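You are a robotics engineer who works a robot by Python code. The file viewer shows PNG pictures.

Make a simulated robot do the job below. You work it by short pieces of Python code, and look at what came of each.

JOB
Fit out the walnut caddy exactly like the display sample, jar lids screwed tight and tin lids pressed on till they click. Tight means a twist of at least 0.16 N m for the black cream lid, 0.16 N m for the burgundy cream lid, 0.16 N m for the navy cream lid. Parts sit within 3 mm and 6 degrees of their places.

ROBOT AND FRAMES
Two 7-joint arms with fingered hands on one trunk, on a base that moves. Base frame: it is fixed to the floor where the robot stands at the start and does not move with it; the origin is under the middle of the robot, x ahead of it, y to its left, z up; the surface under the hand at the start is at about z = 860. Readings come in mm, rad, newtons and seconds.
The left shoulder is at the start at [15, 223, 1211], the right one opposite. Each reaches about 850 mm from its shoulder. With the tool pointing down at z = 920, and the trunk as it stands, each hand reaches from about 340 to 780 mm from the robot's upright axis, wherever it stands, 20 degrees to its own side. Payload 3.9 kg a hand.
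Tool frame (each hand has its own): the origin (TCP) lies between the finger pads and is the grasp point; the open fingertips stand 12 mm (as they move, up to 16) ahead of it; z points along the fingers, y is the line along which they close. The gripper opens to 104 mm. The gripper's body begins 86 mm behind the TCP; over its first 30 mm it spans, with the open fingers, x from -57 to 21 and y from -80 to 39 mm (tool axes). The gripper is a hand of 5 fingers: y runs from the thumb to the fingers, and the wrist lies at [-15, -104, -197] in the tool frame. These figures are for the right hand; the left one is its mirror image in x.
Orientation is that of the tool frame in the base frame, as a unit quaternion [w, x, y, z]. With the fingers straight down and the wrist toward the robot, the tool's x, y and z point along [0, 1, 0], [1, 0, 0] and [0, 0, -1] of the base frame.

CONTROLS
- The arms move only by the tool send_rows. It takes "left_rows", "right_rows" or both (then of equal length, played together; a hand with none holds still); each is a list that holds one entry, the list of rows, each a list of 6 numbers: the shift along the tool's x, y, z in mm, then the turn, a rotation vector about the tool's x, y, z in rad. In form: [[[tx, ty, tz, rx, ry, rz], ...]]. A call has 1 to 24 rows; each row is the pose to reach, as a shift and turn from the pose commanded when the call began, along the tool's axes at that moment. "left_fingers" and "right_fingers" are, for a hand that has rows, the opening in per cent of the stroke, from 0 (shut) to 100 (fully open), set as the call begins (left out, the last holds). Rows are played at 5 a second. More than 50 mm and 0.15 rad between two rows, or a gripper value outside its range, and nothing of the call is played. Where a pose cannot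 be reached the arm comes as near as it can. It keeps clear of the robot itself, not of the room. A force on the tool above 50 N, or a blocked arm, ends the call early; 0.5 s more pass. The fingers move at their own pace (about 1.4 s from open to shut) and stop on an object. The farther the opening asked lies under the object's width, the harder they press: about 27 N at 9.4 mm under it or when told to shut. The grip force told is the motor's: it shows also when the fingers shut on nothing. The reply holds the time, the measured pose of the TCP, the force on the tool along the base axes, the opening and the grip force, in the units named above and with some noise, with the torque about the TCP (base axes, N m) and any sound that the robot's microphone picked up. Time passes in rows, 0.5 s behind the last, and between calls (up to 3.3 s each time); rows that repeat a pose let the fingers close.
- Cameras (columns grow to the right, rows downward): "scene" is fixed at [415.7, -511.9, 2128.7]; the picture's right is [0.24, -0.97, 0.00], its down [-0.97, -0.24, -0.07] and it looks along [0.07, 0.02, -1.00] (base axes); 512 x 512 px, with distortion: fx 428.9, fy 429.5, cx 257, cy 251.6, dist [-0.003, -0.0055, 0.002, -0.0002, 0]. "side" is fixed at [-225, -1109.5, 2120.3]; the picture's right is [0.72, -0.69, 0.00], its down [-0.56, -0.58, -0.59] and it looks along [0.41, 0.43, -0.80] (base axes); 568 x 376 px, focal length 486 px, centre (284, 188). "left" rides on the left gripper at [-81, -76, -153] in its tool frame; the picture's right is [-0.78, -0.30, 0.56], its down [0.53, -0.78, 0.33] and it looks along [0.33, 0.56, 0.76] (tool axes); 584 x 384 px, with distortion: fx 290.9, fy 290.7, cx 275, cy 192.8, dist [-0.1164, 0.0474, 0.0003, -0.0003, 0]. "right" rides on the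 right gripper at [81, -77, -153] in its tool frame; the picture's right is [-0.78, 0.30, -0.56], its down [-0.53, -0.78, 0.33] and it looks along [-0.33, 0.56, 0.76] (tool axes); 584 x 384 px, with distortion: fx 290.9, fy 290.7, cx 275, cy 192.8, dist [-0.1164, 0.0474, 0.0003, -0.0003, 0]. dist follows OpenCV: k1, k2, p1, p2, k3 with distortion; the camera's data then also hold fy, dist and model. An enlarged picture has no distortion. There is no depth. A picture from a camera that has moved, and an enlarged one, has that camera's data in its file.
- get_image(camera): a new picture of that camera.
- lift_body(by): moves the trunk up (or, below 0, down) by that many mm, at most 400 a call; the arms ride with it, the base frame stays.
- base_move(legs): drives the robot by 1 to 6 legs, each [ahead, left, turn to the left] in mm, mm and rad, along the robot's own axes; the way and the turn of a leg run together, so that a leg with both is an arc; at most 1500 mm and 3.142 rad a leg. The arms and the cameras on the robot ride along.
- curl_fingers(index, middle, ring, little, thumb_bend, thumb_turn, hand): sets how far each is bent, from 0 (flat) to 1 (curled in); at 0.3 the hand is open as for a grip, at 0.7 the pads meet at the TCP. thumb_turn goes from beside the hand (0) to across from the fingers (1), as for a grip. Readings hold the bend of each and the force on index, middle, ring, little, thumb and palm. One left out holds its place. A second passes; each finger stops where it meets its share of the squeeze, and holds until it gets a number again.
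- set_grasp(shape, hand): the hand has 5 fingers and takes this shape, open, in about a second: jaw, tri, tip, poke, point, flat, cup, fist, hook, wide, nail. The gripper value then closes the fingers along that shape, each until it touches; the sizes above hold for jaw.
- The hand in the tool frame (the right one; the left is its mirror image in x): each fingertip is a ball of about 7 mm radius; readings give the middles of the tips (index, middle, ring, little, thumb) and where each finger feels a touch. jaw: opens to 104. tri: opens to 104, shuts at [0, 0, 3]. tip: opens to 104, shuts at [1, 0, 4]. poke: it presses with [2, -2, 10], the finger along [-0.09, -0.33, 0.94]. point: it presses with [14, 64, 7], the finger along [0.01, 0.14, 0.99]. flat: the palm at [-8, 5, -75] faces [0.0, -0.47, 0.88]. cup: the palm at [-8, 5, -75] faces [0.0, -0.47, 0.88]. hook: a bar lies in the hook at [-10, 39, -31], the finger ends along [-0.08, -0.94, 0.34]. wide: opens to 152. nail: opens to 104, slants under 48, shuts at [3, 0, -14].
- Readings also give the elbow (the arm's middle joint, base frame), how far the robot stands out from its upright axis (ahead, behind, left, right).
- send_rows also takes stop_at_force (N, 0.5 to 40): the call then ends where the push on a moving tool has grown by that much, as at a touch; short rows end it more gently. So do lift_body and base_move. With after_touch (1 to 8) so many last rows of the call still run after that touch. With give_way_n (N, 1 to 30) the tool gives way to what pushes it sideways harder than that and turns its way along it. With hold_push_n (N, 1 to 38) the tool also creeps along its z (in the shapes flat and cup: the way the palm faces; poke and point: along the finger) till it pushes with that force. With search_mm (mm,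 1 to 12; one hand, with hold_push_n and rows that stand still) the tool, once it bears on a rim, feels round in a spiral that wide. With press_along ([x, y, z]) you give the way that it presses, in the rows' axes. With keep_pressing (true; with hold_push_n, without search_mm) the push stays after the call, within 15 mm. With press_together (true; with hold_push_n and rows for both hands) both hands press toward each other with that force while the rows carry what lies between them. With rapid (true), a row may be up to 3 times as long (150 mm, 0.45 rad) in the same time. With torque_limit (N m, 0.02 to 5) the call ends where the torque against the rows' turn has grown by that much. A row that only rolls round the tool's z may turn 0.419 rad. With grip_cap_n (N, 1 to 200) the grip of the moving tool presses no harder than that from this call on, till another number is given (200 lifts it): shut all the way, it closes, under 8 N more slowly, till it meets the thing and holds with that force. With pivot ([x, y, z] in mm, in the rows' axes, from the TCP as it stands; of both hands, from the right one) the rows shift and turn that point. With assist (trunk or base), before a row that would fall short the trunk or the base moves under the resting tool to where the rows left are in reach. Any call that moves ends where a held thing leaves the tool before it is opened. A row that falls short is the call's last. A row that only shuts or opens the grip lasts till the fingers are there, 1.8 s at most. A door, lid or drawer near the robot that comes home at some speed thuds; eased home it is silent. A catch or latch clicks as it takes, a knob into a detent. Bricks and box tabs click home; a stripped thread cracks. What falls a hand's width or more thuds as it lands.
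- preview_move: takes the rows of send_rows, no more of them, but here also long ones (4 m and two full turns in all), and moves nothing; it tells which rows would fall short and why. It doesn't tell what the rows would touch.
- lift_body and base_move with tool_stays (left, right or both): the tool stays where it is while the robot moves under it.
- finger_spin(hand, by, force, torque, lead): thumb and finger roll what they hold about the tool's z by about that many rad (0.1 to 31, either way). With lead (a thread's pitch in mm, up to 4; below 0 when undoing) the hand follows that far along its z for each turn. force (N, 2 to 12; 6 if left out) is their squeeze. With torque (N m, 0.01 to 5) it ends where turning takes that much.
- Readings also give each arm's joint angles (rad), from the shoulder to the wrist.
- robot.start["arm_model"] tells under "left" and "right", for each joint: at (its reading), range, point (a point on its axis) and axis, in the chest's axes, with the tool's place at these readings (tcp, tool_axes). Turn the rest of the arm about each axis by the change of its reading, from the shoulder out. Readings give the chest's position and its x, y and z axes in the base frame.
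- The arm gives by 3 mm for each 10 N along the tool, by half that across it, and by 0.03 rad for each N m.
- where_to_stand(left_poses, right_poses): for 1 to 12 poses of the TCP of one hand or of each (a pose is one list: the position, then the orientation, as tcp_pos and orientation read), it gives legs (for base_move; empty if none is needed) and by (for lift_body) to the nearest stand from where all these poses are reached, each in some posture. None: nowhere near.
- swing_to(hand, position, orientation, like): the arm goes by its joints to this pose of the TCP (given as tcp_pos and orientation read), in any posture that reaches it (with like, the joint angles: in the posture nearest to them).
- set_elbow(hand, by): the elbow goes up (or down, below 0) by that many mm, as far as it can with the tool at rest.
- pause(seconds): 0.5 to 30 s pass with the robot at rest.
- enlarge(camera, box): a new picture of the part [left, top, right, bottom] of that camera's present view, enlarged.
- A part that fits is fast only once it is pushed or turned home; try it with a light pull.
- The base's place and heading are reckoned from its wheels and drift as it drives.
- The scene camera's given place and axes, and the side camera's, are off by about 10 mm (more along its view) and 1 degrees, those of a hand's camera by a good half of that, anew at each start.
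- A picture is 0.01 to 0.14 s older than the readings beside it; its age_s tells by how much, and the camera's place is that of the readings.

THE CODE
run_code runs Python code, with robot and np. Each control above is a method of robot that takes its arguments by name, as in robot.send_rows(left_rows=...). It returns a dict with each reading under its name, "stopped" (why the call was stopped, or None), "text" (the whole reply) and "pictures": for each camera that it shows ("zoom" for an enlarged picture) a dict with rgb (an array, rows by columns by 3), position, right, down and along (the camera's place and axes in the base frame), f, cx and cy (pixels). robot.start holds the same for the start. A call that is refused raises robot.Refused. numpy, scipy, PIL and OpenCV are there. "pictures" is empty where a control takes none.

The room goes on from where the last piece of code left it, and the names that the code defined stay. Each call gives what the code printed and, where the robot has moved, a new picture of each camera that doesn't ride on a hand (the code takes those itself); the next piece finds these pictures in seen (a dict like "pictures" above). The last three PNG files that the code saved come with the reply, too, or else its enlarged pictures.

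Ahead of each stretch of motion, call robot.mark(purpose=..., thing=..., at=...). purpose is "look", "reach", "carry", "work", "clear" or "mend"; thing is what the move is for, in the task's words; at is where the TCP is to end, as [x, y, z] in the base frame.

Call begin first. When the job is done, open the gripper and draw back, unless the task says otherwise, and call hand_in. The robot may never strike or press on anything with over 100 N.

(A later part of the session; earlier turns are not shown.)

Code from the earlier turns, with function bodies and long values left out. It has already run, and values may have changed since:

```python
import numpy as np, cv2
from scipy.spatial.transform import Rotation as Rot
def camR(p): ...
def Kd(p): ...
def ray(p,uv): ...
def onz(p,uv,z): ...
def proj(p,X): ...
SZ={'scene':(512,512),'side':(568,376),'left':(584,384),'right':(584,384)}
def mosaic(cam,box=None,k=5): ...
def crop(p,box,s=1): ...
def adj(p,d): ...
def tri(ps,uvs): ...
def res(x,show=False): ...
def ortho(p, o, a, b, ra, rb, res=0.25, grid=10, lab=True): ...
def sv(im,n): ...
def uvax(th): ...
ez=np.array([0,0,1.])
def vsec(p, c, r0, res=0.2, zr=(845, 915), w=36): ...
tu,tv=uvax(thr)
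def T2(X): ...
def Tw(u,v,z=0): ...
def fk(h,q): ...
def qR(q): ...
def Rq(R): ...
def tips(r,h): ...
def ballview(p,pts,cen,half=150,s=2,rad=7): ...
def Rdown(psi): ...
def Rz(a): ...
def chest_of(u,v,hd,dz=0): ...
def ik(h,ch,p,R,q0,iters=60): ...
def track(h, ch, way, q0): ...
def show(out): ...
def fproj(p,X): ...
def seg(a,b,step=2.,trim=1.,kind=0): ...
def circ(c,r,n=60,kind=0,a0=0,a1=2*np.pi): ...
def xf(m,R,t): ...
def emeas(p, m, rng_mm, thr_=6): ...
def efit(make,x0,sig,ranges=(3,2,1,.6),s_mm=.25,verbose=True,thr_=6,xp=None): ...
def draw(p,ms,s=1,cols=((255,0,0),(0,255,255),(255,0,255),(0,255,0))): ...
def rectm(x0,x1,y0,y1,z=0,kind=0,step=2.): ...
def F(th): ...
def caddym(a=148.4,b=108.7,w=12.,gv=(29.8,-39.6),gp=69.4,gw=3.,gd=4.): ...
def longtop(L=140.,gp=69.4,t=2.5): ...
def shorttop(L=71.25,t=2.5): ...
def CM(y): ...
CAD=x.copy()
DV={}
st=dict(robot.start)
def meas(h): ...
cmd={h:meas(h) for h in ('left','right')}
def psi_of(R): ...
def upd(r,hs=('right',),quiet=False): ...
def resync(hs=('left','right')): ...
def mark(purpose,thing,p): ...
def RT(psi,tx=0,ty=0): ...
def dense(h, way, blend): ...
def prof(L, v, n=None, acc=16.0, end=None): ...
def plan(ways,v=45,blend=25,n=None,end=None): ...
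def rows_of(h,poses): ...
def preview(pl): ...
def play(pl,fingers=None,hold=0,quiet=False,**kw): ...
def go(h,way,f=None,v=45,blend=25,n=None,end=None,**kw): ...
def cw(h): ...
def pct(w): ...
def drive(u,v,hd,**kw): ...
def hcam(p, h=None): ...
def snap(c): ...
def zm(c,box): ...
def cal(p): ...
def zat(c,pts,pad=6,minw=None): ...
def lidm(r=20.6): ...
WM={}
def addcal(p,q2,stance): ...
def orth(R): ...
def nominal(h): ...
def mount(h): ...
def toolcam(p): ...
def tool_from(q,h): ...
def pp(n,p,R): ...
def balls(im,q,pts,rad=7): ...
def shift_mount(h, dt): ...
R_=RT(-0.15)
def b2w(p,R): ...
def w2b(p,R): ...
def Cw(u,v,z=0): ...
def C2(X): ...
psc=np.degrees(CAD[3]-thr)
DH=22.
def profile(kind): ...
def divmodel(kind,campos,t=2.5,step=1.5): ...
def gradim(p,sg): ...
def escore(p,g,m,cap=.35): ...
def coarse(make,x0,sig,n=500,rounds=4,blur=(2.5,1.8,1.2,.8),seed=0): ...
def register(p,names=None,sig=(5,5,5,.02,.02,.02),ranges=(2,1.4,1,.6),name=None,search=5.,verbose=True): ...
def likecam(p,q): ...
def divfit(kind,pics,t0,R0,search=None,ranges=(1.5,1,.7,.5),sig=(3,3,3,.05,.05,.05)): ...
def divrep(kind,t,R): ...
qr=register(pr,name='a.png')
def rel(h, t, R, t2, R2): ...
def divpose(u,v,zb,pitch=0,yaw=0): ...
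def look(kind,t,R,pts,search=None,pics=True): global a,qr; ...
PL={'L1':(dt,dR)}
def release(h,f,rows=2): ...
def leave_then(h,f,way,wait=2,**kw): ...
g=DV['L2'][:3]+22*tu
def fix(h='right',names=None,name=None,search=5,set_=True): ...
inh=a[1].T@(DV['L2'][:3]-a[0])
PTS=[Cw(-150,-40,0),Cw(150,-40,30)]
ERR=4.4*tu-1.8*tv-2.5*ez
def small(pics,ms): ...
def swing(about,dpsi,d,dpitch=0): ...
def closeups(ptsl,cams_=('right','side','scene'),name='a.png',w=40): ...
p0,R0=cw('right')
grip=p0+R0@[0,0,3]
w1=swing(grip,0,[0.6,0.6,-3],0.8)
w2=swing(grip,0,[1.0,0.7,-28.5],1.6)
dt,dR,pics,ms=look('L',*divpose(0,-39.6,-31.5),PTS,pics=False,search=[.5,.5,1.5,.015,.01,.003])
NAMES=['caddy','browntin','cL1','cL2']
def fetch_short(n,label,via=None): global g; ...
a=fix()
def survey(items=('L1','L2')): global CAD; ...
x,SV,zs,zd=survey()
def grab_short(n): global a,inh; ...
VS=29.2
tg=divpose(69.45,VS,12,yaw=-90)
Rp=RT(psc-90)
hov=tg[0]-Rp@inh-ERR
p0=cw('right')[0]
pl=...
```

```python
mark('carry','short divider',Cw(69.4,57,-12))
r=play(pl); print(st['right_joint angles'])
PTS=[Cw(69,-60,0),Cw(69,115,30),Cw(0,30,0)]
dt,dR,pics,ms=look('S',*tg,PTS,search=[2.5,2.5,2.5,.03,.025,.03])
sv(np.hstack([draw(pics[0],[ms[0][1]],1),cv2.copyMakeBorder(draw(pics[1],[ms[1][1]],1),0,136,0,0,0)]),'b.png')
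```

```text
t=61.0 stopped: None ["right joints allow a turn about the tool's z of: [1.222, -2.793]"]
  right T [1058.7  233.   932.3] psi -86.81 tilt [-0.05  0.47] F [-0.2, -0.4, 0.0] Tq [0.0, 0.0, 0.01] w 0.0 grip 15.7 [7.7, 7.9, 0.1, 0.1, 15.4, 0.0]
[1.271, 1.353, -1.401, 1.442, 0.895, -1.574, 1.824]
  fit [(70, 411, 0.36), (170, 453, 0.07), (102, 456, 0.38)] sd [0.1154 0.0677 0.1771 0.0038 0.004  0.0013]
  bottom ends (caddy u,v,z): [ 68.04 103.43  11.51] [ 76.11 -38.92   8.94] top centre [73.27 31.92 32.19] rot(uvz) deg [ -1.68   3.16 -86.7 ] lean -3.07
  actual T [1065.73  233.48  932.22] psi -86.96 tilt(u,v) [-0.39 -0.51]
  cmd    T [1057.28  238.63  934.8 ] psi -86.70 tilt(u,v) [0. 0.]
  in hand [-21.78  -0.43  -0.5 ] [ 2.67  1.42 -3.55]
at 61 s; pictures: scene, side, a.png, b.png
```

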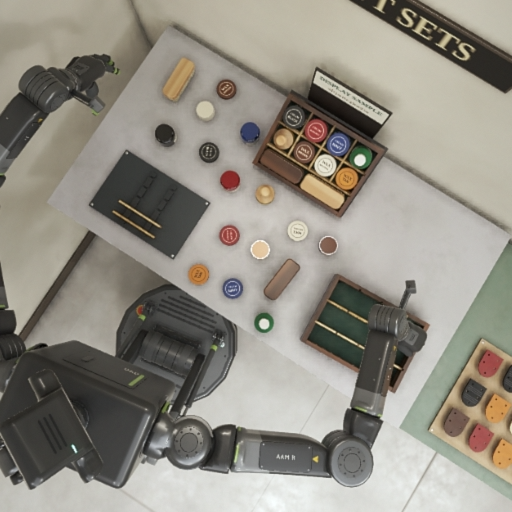

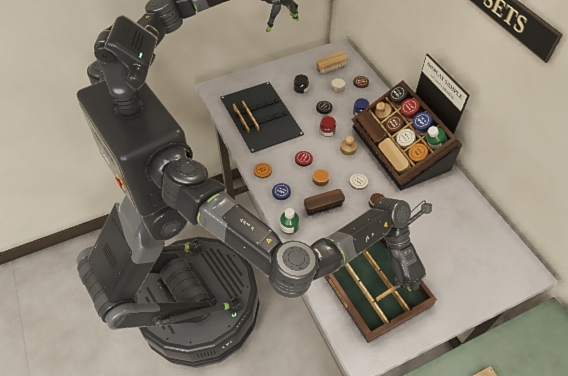

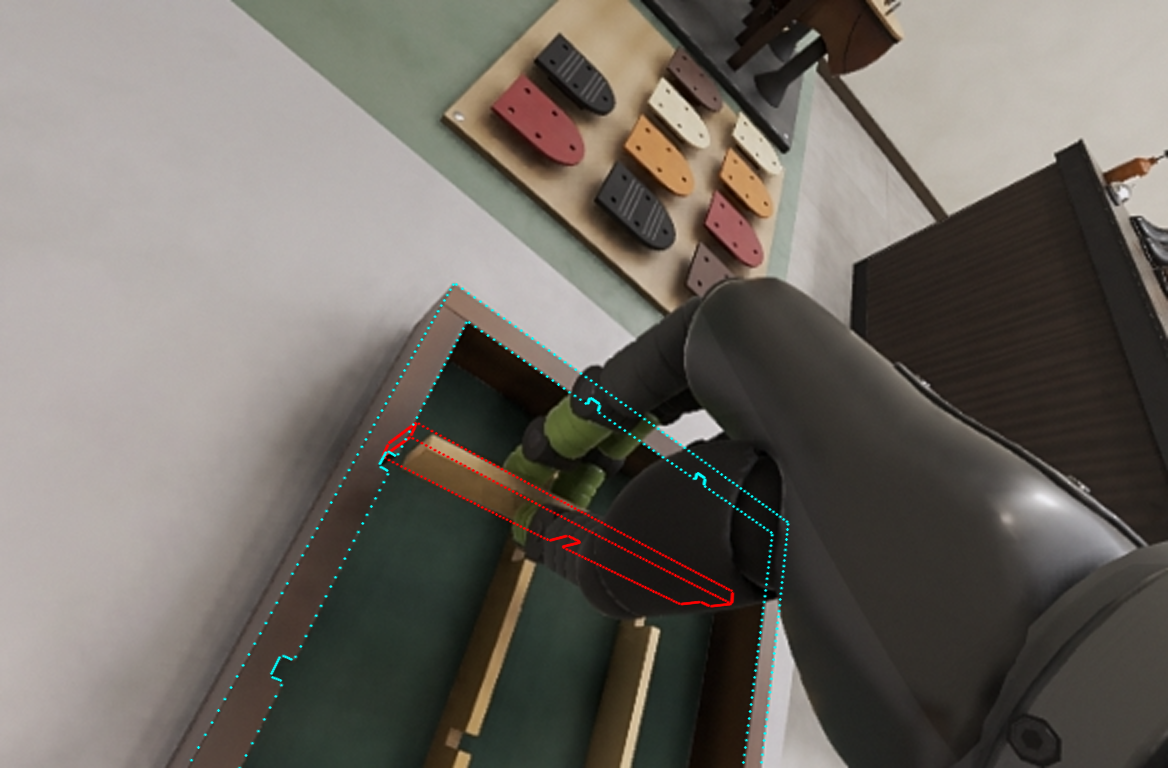

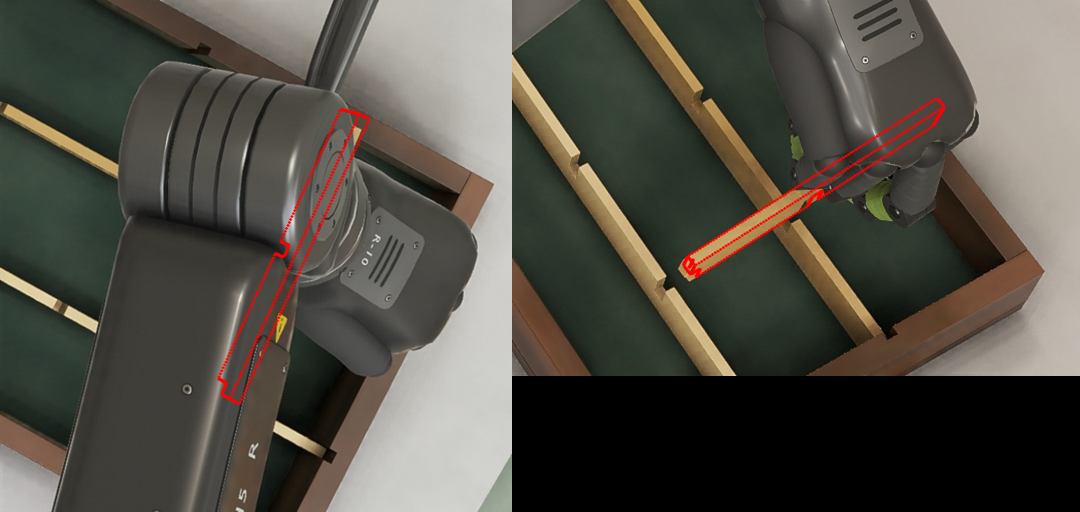

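```python
def woodmask(p,k=4):
    im=cv2.GaussianBlur(p['rgb'],(0,0),1).astype(float); R_,G_,B_=im[...,0],im[...,1],im[...,2]
    w=(R_>85)&(R_>G_*1.04)&(G_>B_*1.17)&(G_>R_*.66)
    w=cv2.morphologyEx(w.astype(np.uint8),cv2.MORPH_OPEN,np.ones((3,3),np.uint8))
    return dict(p,mask=~cv2.dilate(w,np.ones((2*k+1,2*k+1),np.uint8)).astype(bool))
_gradim=gradim
def gradim(p,sg):
    gx,gy=_gradim(p,sg)
    if 'mask' in p: gx=gx*~p['mask'][...,None]; gy=gy*~p['mask'][...,None]
    return gx,gy
def hzoom(base,pts,pad=10,h='right'):
    uv=fproj(base,np.array(pts,float)); W,H=SZ[h]; lo=uv.min(0)-pad; hi=uv.max(0)+pad; w=min(W,max(hi[0]-lo[0],(hi[1]-lo[1])*W/H,W/6)); hh=w*H/W; m=(lo+hi)/2
    x0=np.clip(m[0]-w/2,0,W-w); y0=np.clip(m[1]-hh/2,0,H-hh); return likecam(zm(h,[x0,y0,x0+w,y0+hh]),base)
def regfine(q,pts,h='right',names=None):
    # refine a registered hand picture together with an enlarged part of it
    z=hzoom(q,pts,25,h); m=np.vstack([WM[n] for n in (names or NAMES)])
    x=efit(lambda x:[(adj(q,x),m),(adj(z,x),m)],np.zeros(6),(2,2,2,.006,.006,.006),(.8,.6,.5),verbose=False); return adj(q,x),adj(z,x)
def look2(kind,inh_t,inh_R,fixedcams,search=(.6,.6,.6,.015,.015,.012),sig=(1,1,1,.02,.02,.02),show=True):
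    global a,qr,INH
    pr=snap('right'); qr=register(pr,names=NAMES,search=5,verbose=False); a=tool_from(qr,'right')
    t,R=a[0]+a[1]@inh_t,a[1]@inh_R; L=71.3; ends=[t+R@[s*L,0,z] for s in (-1,1) for z in (0,-DH)]
    qr,qz=regfine(qr,[a[0]+a[1]@[50,0,-3],a[0]+a[1]@[50,0,40],a[0]+a[1]@[-30,0,40]]); a=tool_from(qr,'right'); t,R=a[0]+a[1]@inh_t,a[1]@inh_R
    pics=[woodmask(qz,6)]+[woodmask(cal(zat(c,ends,6))) for c in fixedcams]
    (t2,R2),ms=divfit(kind,pics,t,R,search=list(search),sig=sig); divrep(kind,t2,R2); pp('  actual',*a); pp('  cmd   ',*cw('right'))
    INH=(a[1].T@(t2-a[0]),a[1].T@R2); print('  in hand',INH[0].round(2),np.degrees(Rot.from_matrix(INH[1]@inh_R.T).as_rotvec()).round(2))
    ims=[draw(p,[m,WM['caddy'],np.vstack([WM[n] for n in NAMES if n[0]=='c' and n!='caddy'])],1) for p,m in ms]
    if show: sv(np.hstack([cv2.copyMakeBorder(i,0,max(x.shape[0] for x in ims)-i.shape[0],0,0,0) for i in ims]),'a.png')
    return t2,R2,pics,ms
R0in=np.diag([-1,1,-1.])
dt,dR,pics,ms=look2('S',inh,R0in,['side'],search=(1,1,1,.025,.025,.025))
```

```text
fit [(186, 456, 0.08), (236, 453, 0.07)] sd [0.0676 0.0712 0.1662 0.0034 0.0036 0.0012]
  bottom ends (caddy u,v,z): [67.93 96.07 10.79] [ 78.63 -46.02  16.3 ] top centre [74.36 25.96 35.5 ] rot(uvz) deg [ -4.08   0.46 -85.72] lean -3.00
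  actual T [1065.78  233.67  932.37] psi -86.93 tilt(u,v) [-0.52 -0.51]
  cmd    T [1057.28  238.63  934.8 ] psi -86.70 tilt(u,v) [0. 0.]
  in hand [-27.95   0.57  -3.61] [ 2.35 -1.87 -4.48]
at 61 s; pictures: a.png
```

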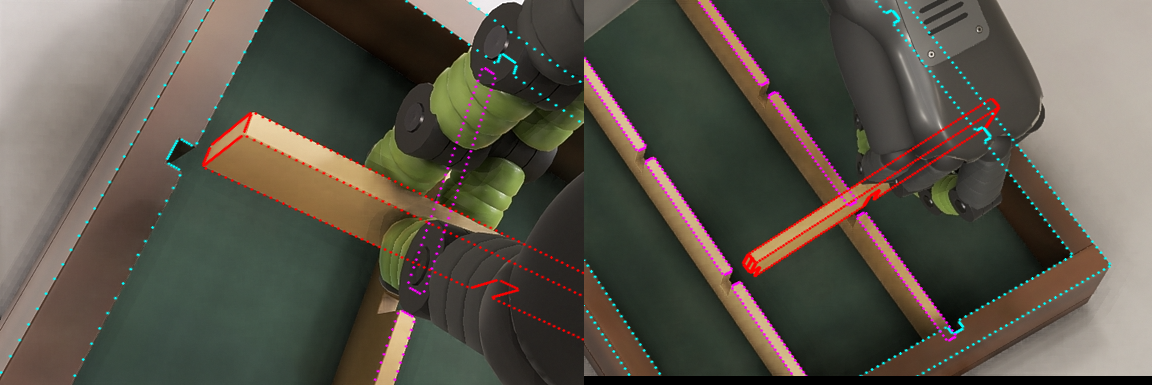

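```python
cmd['right']=w2b(*a)
tg=divpose(69.35,28.8,2.5,yaw=-90+.1); w=rel('right',dt,dR,*tg)
go('right',[w],n=4,blend=0,hold=1)
dt,dR,pics,ms=look2('S',*INH,['side'])
```

```text
t=62.5 stopped: None ["right joints allow a turn about the tool's z of: [1.396, -2.967]"]
  right T [1055.5  237.1  923.5] psi -90.93 tilt [ 1.41 -3.27] F [0.7, 0.7, 0.3] Tq [-0.01, 0.0, 0.0] w 0.0 grip 15.2 [7.8, 7.2, 0.0, 0.0, 15.3, 0.1]
  fit [(185, 456, 0.07), (239, 453, 0.1)] sd [0.0645 0.077  0.1581 0.0037 0.0037 0.0012]
  bottom ends (caddy u,v,z): [ 68.29 101.38   3.24] [ 68.81 -41.22   3.81] top centre [68.57 30.16 25.52] rot(uvz) deg [ -0.23  -0.13 -89.79] lean -0.06
  actual T [1061.98  237.71  923.18] psi -91.08 tilt(u,v) [2.61 1.4 ]
  cmd    T [1062.8   236.43  922.54] psi -91.12 tilt(u,v) [2.31 1.91]
  in hand [-27.94   0.55  -3.74] [ 0.36  0.28 -0.07]
at 63 s; pictures: scene, side, a.png
```

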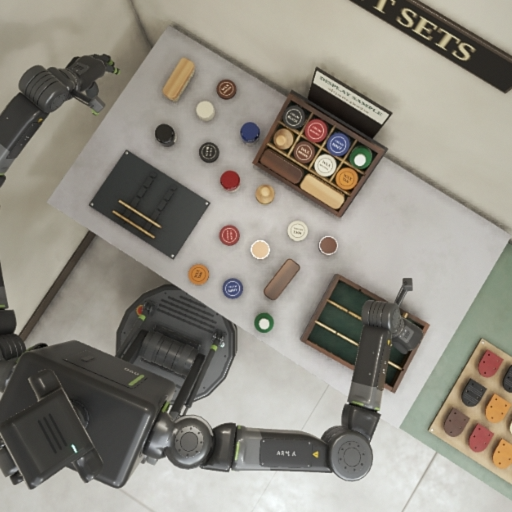

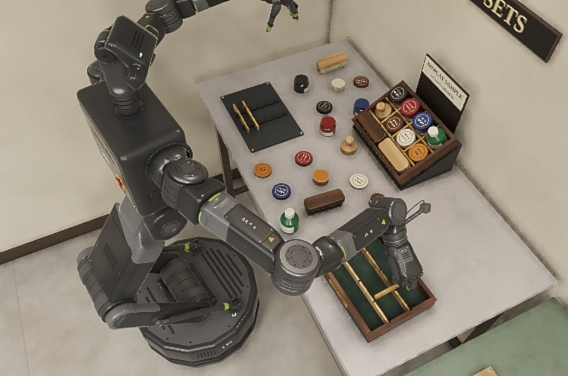

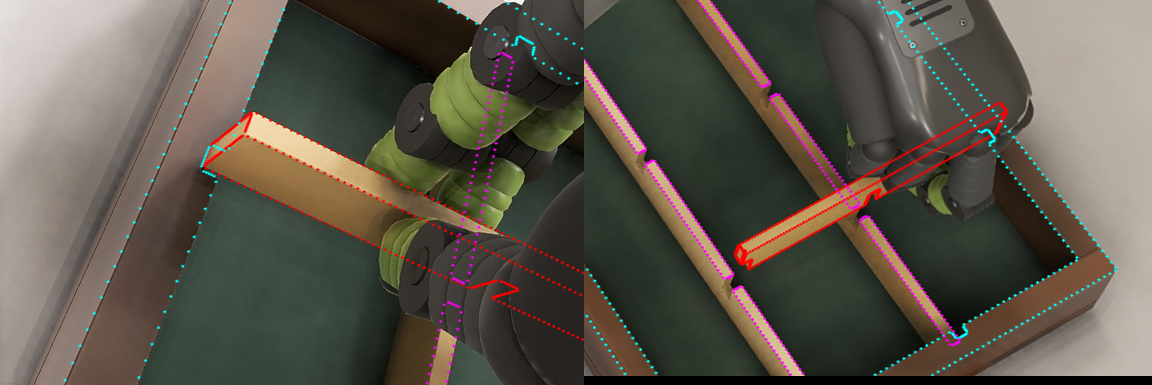

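```python
cmd['right']=w2b(*a)
mark('work','short divider',Cw(69.4,57,-12))
w1=rel('right',dt,dR,*divpose(69.35,28.6,2.2,yaw=-90+.05)); w=rel('right',dt,dR,*divpose(69.35,28.6,-6,yaw=-90+.05))
pl={'right':[w2b(*w1),w2b(*w1),w2b(w1[0]*.6+w[0]*.4,w[1]),w2b(*w)]}
play(pl,stop_at_force=3)
dt,dR,pics,ms=look2('S',*INH,['side'])
```

```text
t=63.8 stopped: None ["right joints allow a turn about the tool's z of: [1.396, -1.396]"]
  right T [1058.6  233.6  913.7] psi -90.93 tilt [ 1.41 -3.27] F [-1.5, 0.8, 1.5] Tq [-0.01, -0.09, -0.02] w 0.0 grip 16.1 [9.0, 6.7, 0.0, 0.1, 15.9, 0.0]
  fit [(83, 456, 0.16), (209, 453, 0.04)] sd [0.0955 0.0925 0.2301 0.0039 0.0059 0.0016]
  bottom ends (caddy u,v,z): [70.4  99.2  -2.95] [ 71.47 -43.34  -7.06] top centre [71.1  27.3  16.98] rot(uvz) deg [  0.97   1.62 -89.56] lean -0.41
  actual T [1064.41  234.92  914.4 ] psi -91.10 tilt(u,v) [2.54 1.51]
  cmd    T [1062.93  236.21  913.77] psi -91.25 tilt(u,v) [2.66 1.62]
  in hand [-27.84   0.82  -4.02] [ 0.43  1.75 -0.15]
at 64 s; pictures: scene, side, a.png
```

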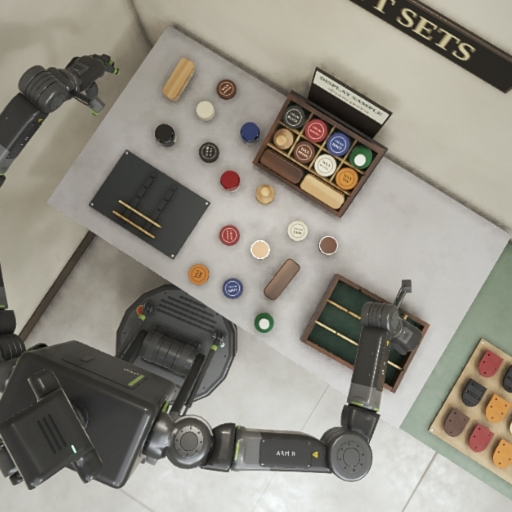

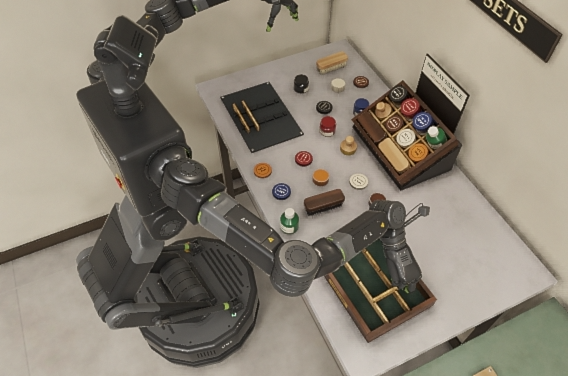

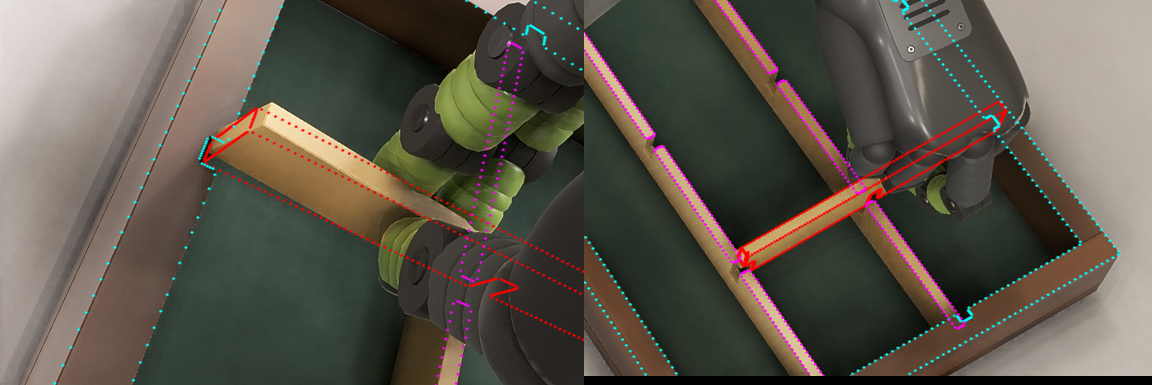

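```python
Ri=INH[1]@Rot.from_rotvec([0,np.radians(5),0]).as_matrix(); gp=np.array([0,0,3.]); ti=gp+Ri@INH[1].T@(INH[0]-gp)
dt,dR,pics,ms=look2('S',ti,Ri,['side'],search=(.8,.8,1,.02,.04,.02),sig=(2,2,2,.03,.05,.03))
```

```text
fit [(174, 456, 0.06), (246, 453, 0.07)] sd [0.0669 0.0834 0.172  0.0036 0.0042 0.0011]
  bottom ends (caddy u,v,z): [ 71.19 100.03   0.22] [ 69.07 -41.62 -16.08] top centre [70.14 26.69 13.93] rot(uvz) deg [  5.11   5.22 -90.74] lean -0.12
  actual T [1064.39  234.92  914.41] psi -91.09 tilt(u,v) [2.56 1.51]
  cmd    T [1062.93  236.21  913.77] psi -91.25 tilt(u,v) [2.66 1.62]
  in hand [-28.61  -0.21  -1.02] [-0.31 -0.13  1.28]
at 64 s; pictures: a.png
```

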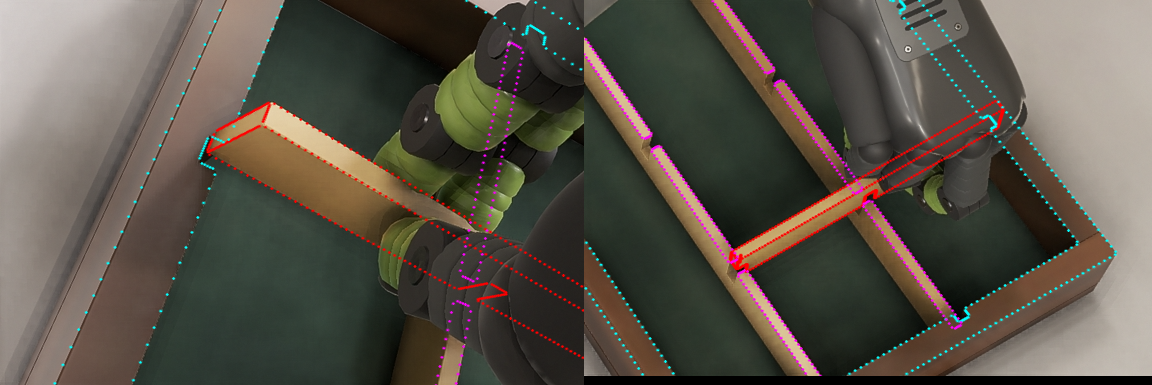

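```python
cmd['right']=w2b(*a)
def spose(ub,uf,vb,zb,pitch):
    # short divider by its rear bottom corner, the u of its front end, and its dip toward the front
    yaw=-90+np.degrees((uf-ub)/142.6); R=F(CAD[3])@Rz(np.radians(yaw))@Rot.from_rotvec([0,np.radians(pitch),0]).as_matrix(); return Cw(ub,vb,zb)-R@[-71.3,0,-DH],R
seq=[(70.7,100.0,-.2,6.2),(70.2,100.0,-.5,5.7),(69.8,100.0,-.9,5.1),(69.5,100.0,-1.4,4.4),(69.3,100.0,-2.2,3.5),(69.3,100.0,-3.2,2.5)]
ws=[rel('right',dt,dR,*spose(ub,69.3,vb,zb,p_)) for ub,vb,zb,p_ in seq]
play({'right':[w2b(*w) for w in ws]},hold=1)
dt,dR,pics,ms=look2('S',*INH,['side'],search=(.8,.8,1,.02,.04,.02),sig=(2,2,2,.03,.05,.03))
```

```text
t=65.3 stopped: None ["right joints allow a turn about the tool's z of: [1.222, -2.793]"]
  right T [1055.6  235.9  913.4] psi -90.04 tilt [-1.94 -2.58] F [-1.6, -0.8, 1.4] Tq [-0.02, -0.09, 0.0] w 0.0 grip 15.8 [9.5, 6.5, 0.1, 0.0, 15.1, 0.0]
  fit [(180, 456, 0.1), (260, 453, 0.08)] sd [0.0704 0.0787 0.1717 0.0036 0.0041 0.0011]
  bottom ends (caddy u,v,z): [ 70.84 102.02   2.44] [ 67.39 -38.97 -18.64] top centre [68.61 28.29 13.65] rot(uvz) deg [  7.65   5.72 -91.3 ] lean 1.11
  actual T [1062.12  237.37  917.38] psi -89.82 tilt(u,v) [ 3.44 -0.66]
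  cmd    T [1063.08  235.91  914.13] psi -90.05 tilt(u,v) [ 2.89 -2.5 ]
  in hand [-29.52  -0.39   3.34] [-0.25  4.11  2.08]
at 65 s; pictures: scene, side, a.png
```

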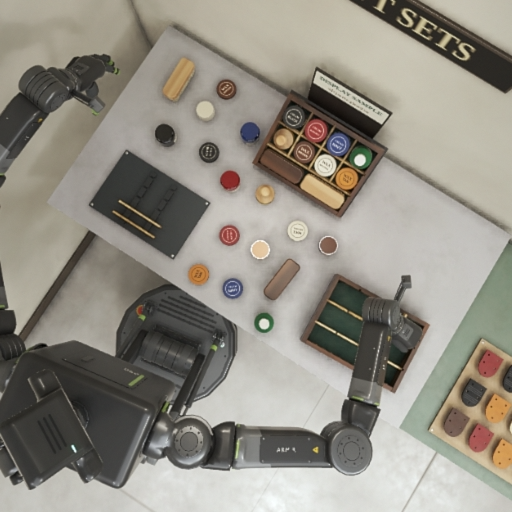

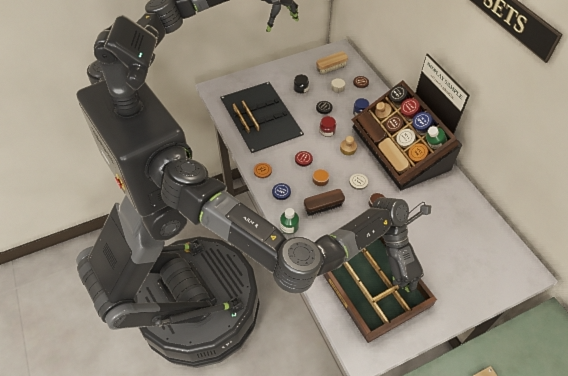

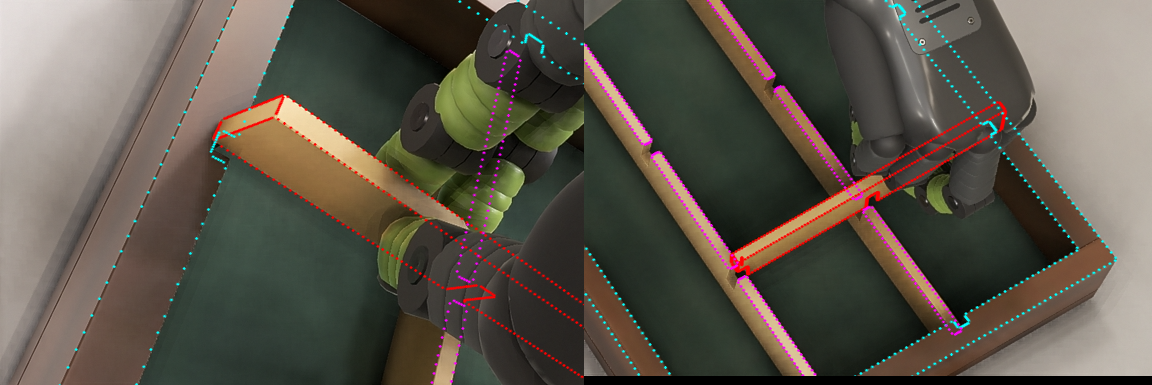

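```python
def caddyview(campos):
    c=C2(campos); m=CM(CAD[4:]); A_,B_=148.4*CAD[4],108.7*CAD[5]; keep=np.ones(len(m),bool)
    for ax,lim in ((0,A_),(1,B_)):
        for s in (-1,1):
            if s*c[ax]>lim: keep&=~(np.abs(s*m[:,ax]-lim)<.01)
    out=[m[keep]]; ia,ib=136.45,96.8
    if c[1]<ib-25: out+=[seg((u+s*3,ib,0),(u+s*3,ib,-9),1,.8) for u in (-69.45,0,69.45) for s in (-1,1)]
    return xf(np.vstack(out),F(CAD[3]),CAD[:3])
def wmodel(names,campos):
    out=[]
    for n in names:
        if n=='caddy': out.append(caddyview(campos))
        elif n in WM: out.append(WM[n])
    return np.vstack(out)
def register(p,names=None,name=None,search=5.,verbose=True,x0=None):
    q=cal(p); m=wmodel(names or list(WM),q['position']); uv=fproj(q,m[:,:3]); H,W=q['rgb'].shape[:2]
    m=m[(uv[:,0]>-20)&(uv[:,0]<W+20)&(uv[:,1]>-20)&(uv[:,1]<H+20)&((m[:,:3]-q['position'])@q['along']>40)]
    x=np.zeros(6); c0=np.zeros(3) if x0 is None else camR(q)@(x0-q['position'])
    x[:3]=coarse(lambda y:[(dict(q,position=q['position']+y@camR(q)),m[::2])],c0,[search]*3)
    x[:3]=efit(lambda y:[(adj(q,np.r_[y,0,0,0]),m)],x[:3],(5,5,5),(1.5,1.),verbose=False)
    x=efit(lambda x:[(adj(q,x),m)],x,(8,8,8,.003,.003,.003),(1.,.8,.6),xp=np.r_[x[:3],0,0,0],verbose=verbose); q2=adj(q,x); dR=camR(q2).T@camR(q)
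    if verbose: print('  cam shift T',(np.array([tu,tv,ez])@(q2['position']-q['position'])).round(2),'rot deg T',np.degrees(np.array([tu,tv,ez])@Rot.from_matrix(dR).as_rotvec()).round(2))
    if name: sv(draw(q2,[m],2),name)
    return q2
def regfine(q,pts,h='right',names=None):
    z=hzoom(q,pts,25,h); m=wmodel(names or NAMES,q['position'])
    x=efit(lambda x:[(adj(q,x),m),(adj(z,x),m)],np.zeros(6),(2,2,2,.003,.003,.003),(.7,.5,.4),verbose=False); return adj(q,x),adj(z,x)
Ri=INH[1]; ti=INH[0]-[0,0,3]
dt,dR,pics,ms=look2('S',ti,Ri,['side'],search=(1,1,1.5,.02,.04,.02),sig=(2,2,2,.03,.05,.03))
print(st['right_fingertips'],st['right_touch'])
```

```text
fit [(180, 456, 0.05), (204, 453, 0.06)] sd [0.086  0.0788 0.2006 0.0034 0.0043 0.0014]
  bottom ends (caddy u,v,z): [ 69.71 101.22  -0.53] [ 66.7  -39.8  -21.47] top centre [67.72 27.49 10.76] rot(uvz) deg [  7.57   5.71 -91.12] lean 1.08
  actual T [1060.43  236.72  915.78] psi -90.01 tilt(u,v) [ 3.04 -1.17]
  cmd    T [1063.08  235.91  914.13] psi -90.05 tilt(u,v) [ 2.89 -2.5 ]
  in hand [-29.66   0.51   4.95] [-0.38  0.46 -0.37]
[[8.3, 5.9, 5.1], [-9.0, 6.7, 3.7], [-24.5, -3.8, -66.1], [-37.6, -6.2, -71.3], [0.1, -7.6, 3.6]] [[7.5, 1.4, 4.7], [-9.6, 2.1, 4.6], None, None, [0.1, -2.7, 3.1]]
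at 65 s; pictures: a.png
```

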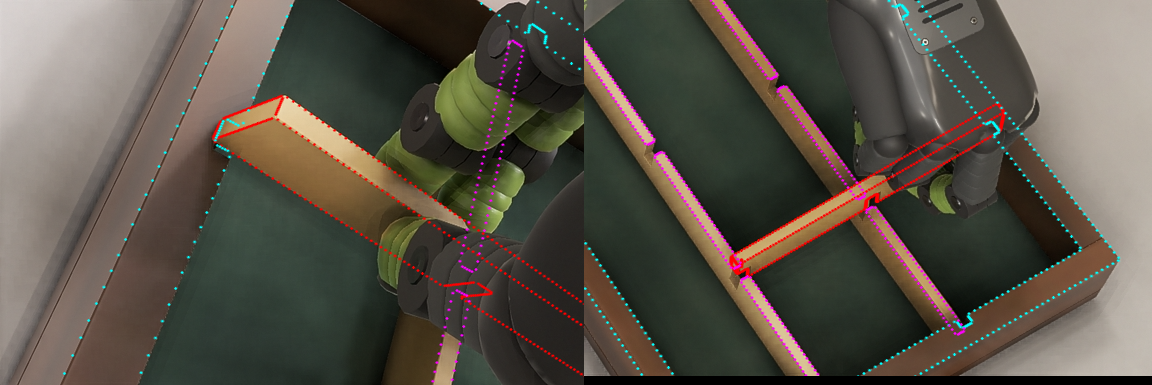

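```python
x,SV,zs,zd=survey()
closeups([Cw(69.4,98,3),Cw(69.4,-37,-8),Cw(69.4,29.8,-8)],cams_=('right','side'),w=45)
q=pics[1]; sv(draw(q,[WM['caddy'],WM['cL1'],WM['cL2']],2),'b.png')
```

```text
fit [(516, 770, 0.11), (266, 770, 0.14)] sd [0.0331 0.035  0.0984 0.0003]
caddy moved [-0.25 -0.1   0.17] -0.003
L1 [-0.74 29.78 -9.43] yaw 0.19 pitch 0.05
L2 [  0.24 -40.28  -8.61] yaw -0.02 pitch -0.05
at 65 s; pictures: a.png, b.png
```

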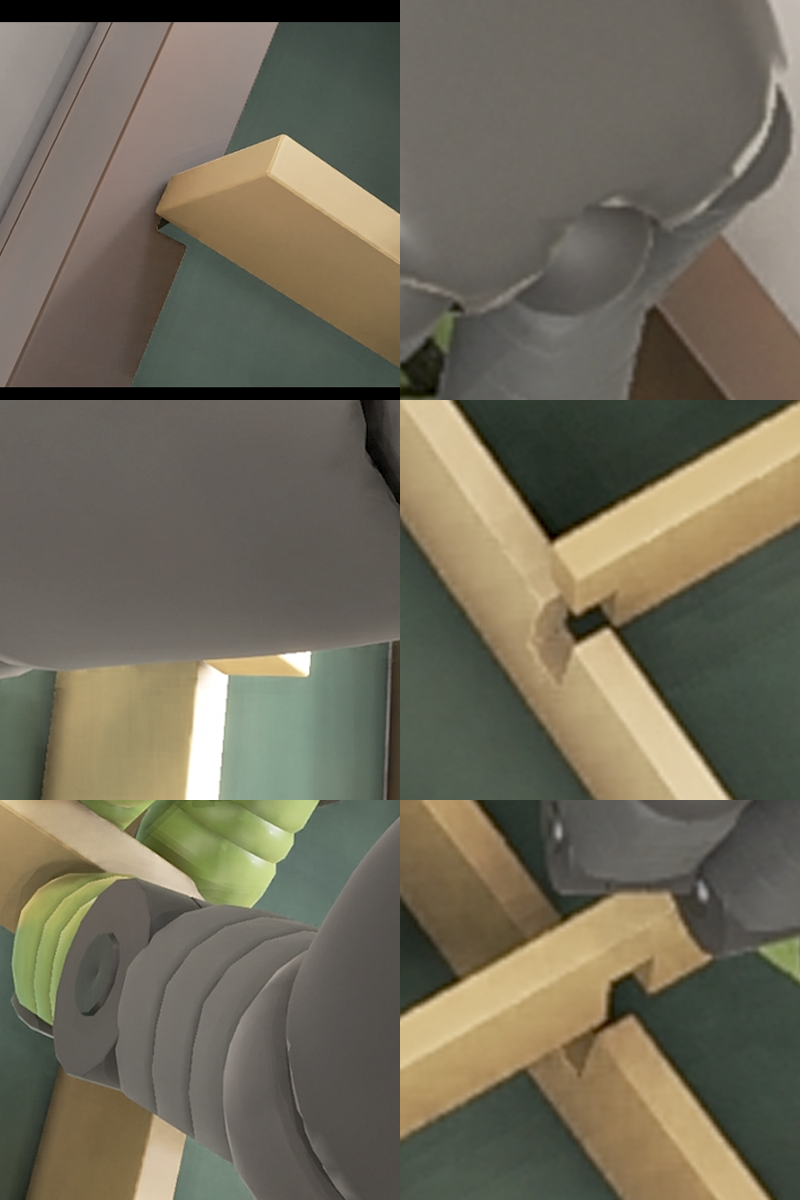

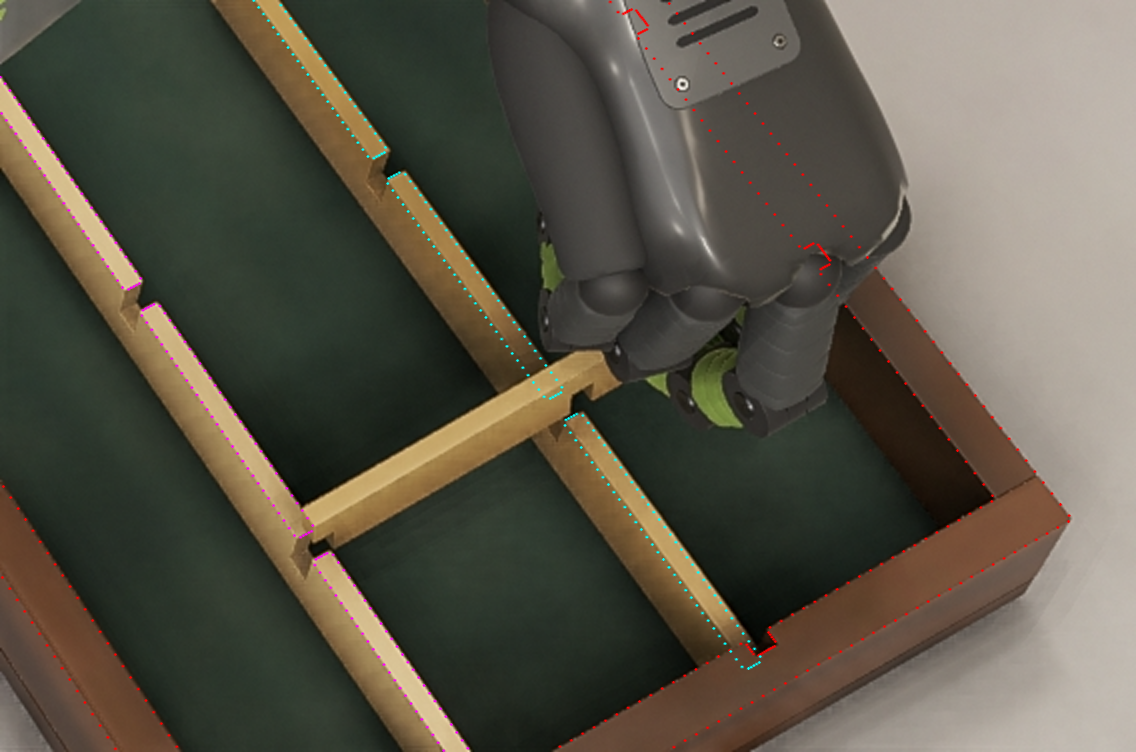

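```python
cmd['right']=w2b(*a)
for n in ('L1','L2'): y=SV[n]; WM['c'+n]=xf(longtop(140.2,69.45),F(y[3]),y[:3]); PL[n]=(y[:3],F(y[3]))
mark('mend','short divider',Cw(69.4,57,20))
ws=[rel('right',dt,dR,*spose(*s)) for s in [(69.7,67.2,101.2,2.5,6.5),(69.4,68.5,100.2,3,3),(69.3,69.3,99.9,3,1),(69.3,69.3,99.9,2,0.8)]]
play({'right':[w2b(*w) for w in ws]},hold=1)
dt,dR,pics,ms=look2('S',*INH,['side'],search=(1,1,1.5,.02,.03,.02),sig=(2,2,2,.03,.05,.03))
```

```text
t=66.6 stopped: None ["right joints allow a turn about the tool's z of: [0.873, -2.618]"]
  right T [1057.2  237.4  921.1] psi -88.44 tilt [-9.25  0.73] F [0.2, -0.2, 0.5] Tq [0.01, -0.01, 0.01] w 0.0 grip 15.6 [8.3, 7.3, 0.0, 0.0, 15.5, 0.1]
  fit [(173, 456, 0.07), (215, 453, 0.07)] sd [0.0863 0.0813 0.1832 0.0035 0.0044 0.0012]
  bottom ends (caddy u,v,z): [69.44 98.18 -2.47] [ 67.84 -43.87   9.98] top centre [69.09 29.07 25.67] rot(uvz) deg [ -4.84  -3.03 -90.63] lean -1.12
  actual T [1063.01  236.87  921.05] psi -88.42 tilt(u,v) [ 2.25 -9.19]
  cmd    T [1061.3   237.91  924.02] psi -88.34 tilt(u,v) [ 2.43 -8.75]
  in hand [-28.72  -1.15  -0.74] [ 0.86 -5.41  0.26]
at 67 s; pictures: scene, side, a.png
```

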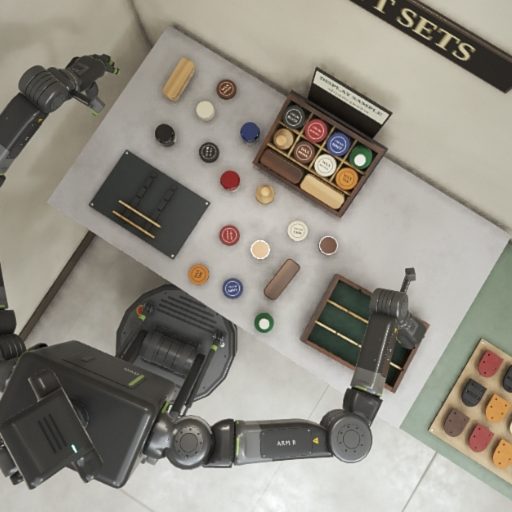

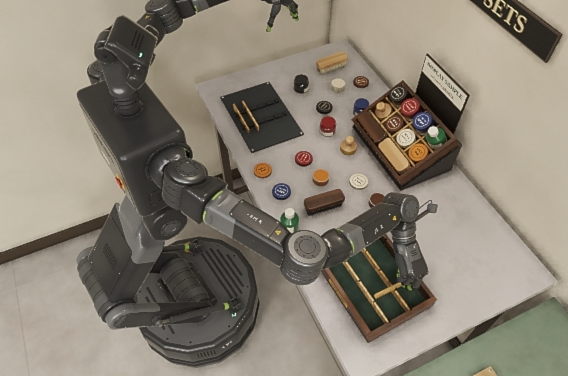

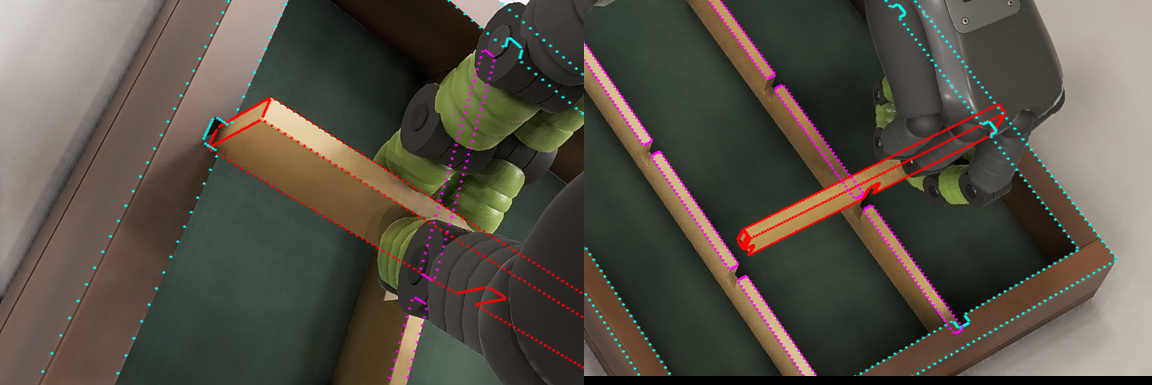

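```python
cmd['right']=w2b(*a)
mark('work','short divider',Cw(69.4,57,-12))
ws=[rel('right',dt,dR,*spose(*s)) for s in [(69.35,68.3,98.8,-4,-3.5),(69.3,69,99.5,-5.5,-1.5),(69.3,69.3,100.1,-6.5,0)]]
play({'right':[w2b(*w) for w in ws]},hold=1)
dt,dR,pics,ms=look2('S',*INH,['side'],search=(.7,.7,1,.02,.025,.02),sig=(2,2,2,.03,.05,.03))
```

```text
t=67.5 stopped: None ["right joints allow a turn about the tool's z of: [1.047, -2.793]"]
  right T [1058.2  236.7  914.2] psi -87.99 tilt [-4.9  -1.81] F [-0.7, 0.3, 0.7] Tq [0.02, 0.0, 0.02] w 0.0 grip 16.0 [8.3, 7.3, 0.0, 0.0, 15.6, 0.0]
  fit [(155, 456, 0.06), (211, 453, 0.06)] sd [0.0843 0.0848 0.1803 0.0035 0.0045 0.0012]
  bottom ends (caddy u,v,z): [ 69.44 100.07  -6.69] [ 69.15 -42.52  -5.47] top centre [69.23 28.96 15.92] rot(uvz) deg [ -0.24  -0.53 -90.12] lean 0.18
  actual T [1062.22  237.61  914.58] psi -88.06 tilt(u,v) [ 3.43 -4.2 ]
  cmd    T [1062.94  236.98  913.4 ] psi -87.95 tilt(u,v) [ 3.19 -4.14]
  in hand [-29.15  -0.49   0.11] [ 0.06 -0.42 -0.03]
at 67 s; pictures: scene, side, a.png
```

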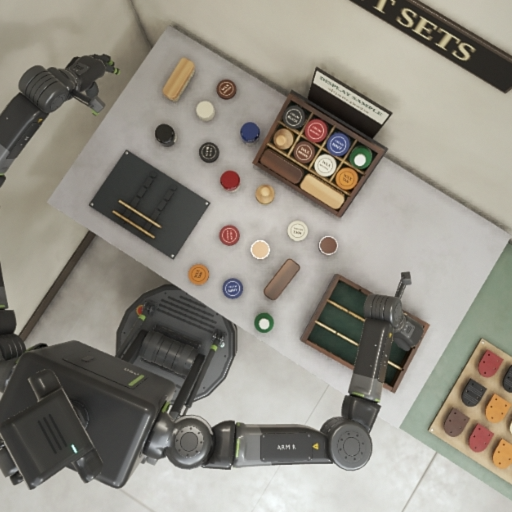

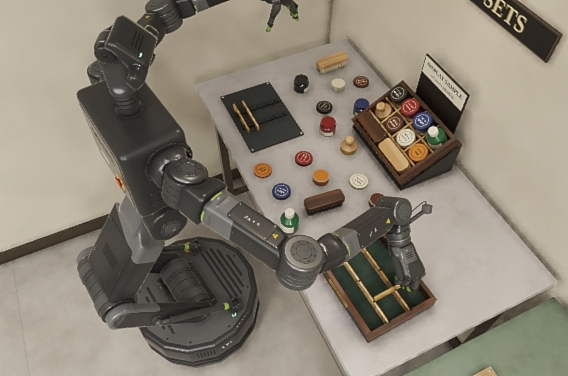

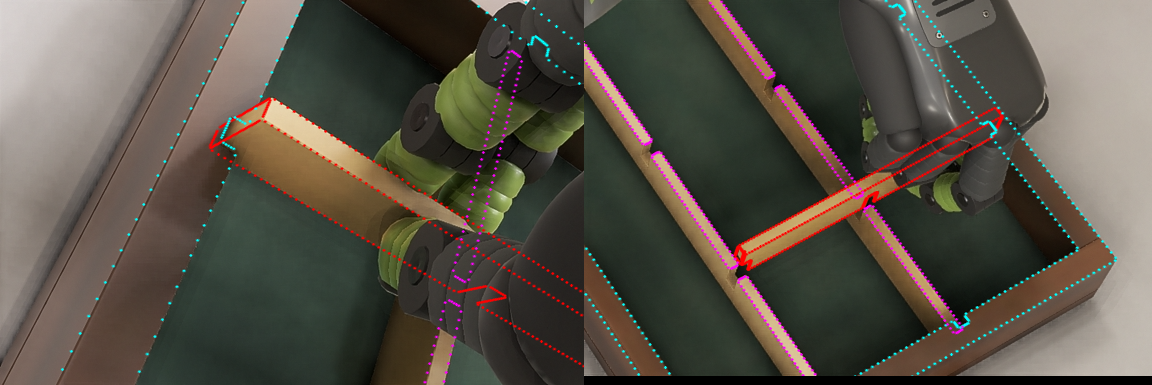

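```python
cmd['right']=w2b(*a)
ws=[rel('right',dt,dR,*spose(*s)) for s in [(69.1,69.4,100.5,-8,0),(69.0,69.4,100.5,-12,0),(69.0,69.4,100.5,-16,0),(69.0,69.4,100.5,-19,0),(69.0,69.4,100.5,-21.5,0),(69.0,69.4,100.5,-24,0)]]
r=play({'right':[w2b(*w) for w in ws]},stop_at_force=3)
dt,dR,pics,ms=look2('S',*INH,['side'],search=(.7,.7,1,.02,.03,.02),sig=(2,2,2,.03,.05,.03))
```

```text
t=69.5 stopped: stopped in row 6 (right hand): the force on the tool changed by as much as was asked; the commanded pose now lies on the row's line, as far along as the tool got ["right joints allow a turn about the tool's z of: [1.047, -2.618]", "stopped in row 6 (right hand): the force on the tool changed by as much as was asked; the commanded pose now lies on the row's line, as far along as the tool got"]
  right T [1057.5  236.9  897.1] psi -87.42 tilt [-4.5  -1.55] F [-2.3, 0.8, -0.3] Tq [0.0, 0.07, -0.02] w 0.0 grip 15.9 [8.2, 7.7, 0.0, 0.0, 15.8, 0.0]
  fit [(81, 456, 0.07), (208, 453, 0.06)] sd [0.1664 0.107  0.2645 0.0039 0.0064 0.0015]
  bottom ends (caddy u,v,z): [ 68.86  99.13 -24.16] [ 69.63 -43.38 -19.14] top centre [69.42 28.65  0.34] rot(uvz) deg [ -1.94  -1.23 -89.69] lean -0.46
  actual T [1062.63  237.51  897.5 ] psi -87.62 tilt(u,v) [ 2.81 -3.9 ]
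  cmd    T [1057.53  236.86  897.1 ] psi -87.42 tilt(u,v) [ 2.92 -3.76]
  in hand [-29.45  -0.88  -1.53] [-0.05 -1.84 -0.04]
at 69 s; pictures: scene, side, a.png
```

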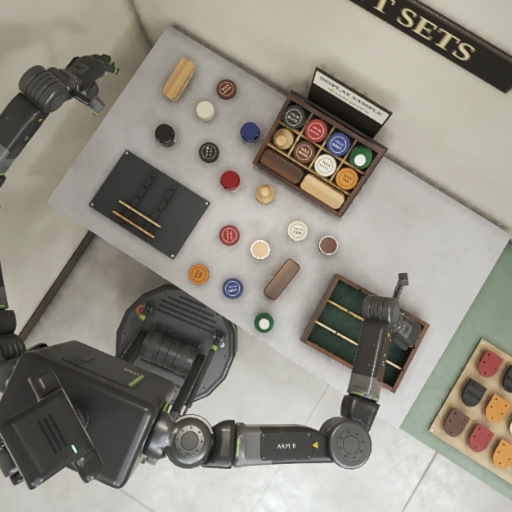

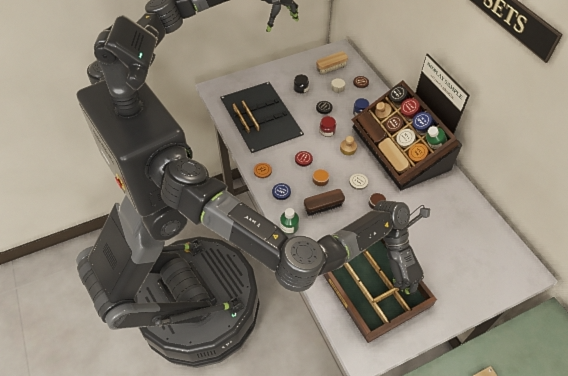

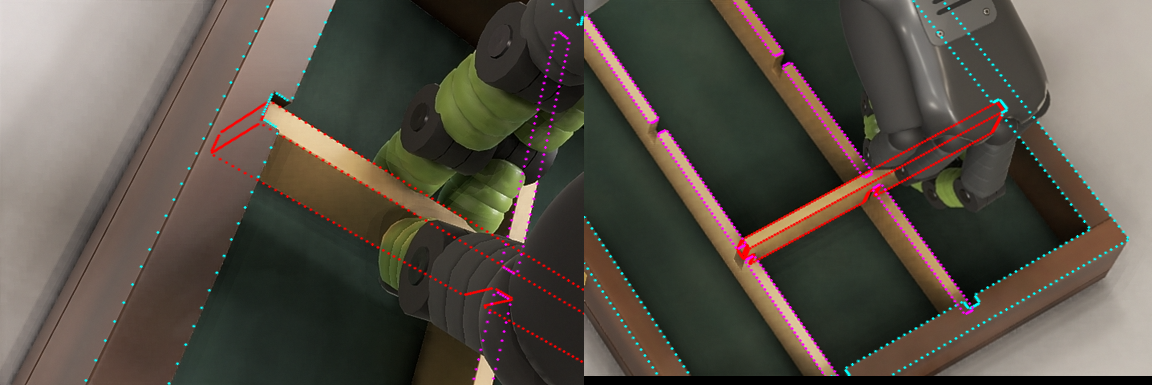

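```python
closeups([Cw(69.4,-39,-10),Cw(69.4,29.8,-10)],cams_=('right','side','scene'),w=30)
```

```text
at 69 s; pictures: a.png
```

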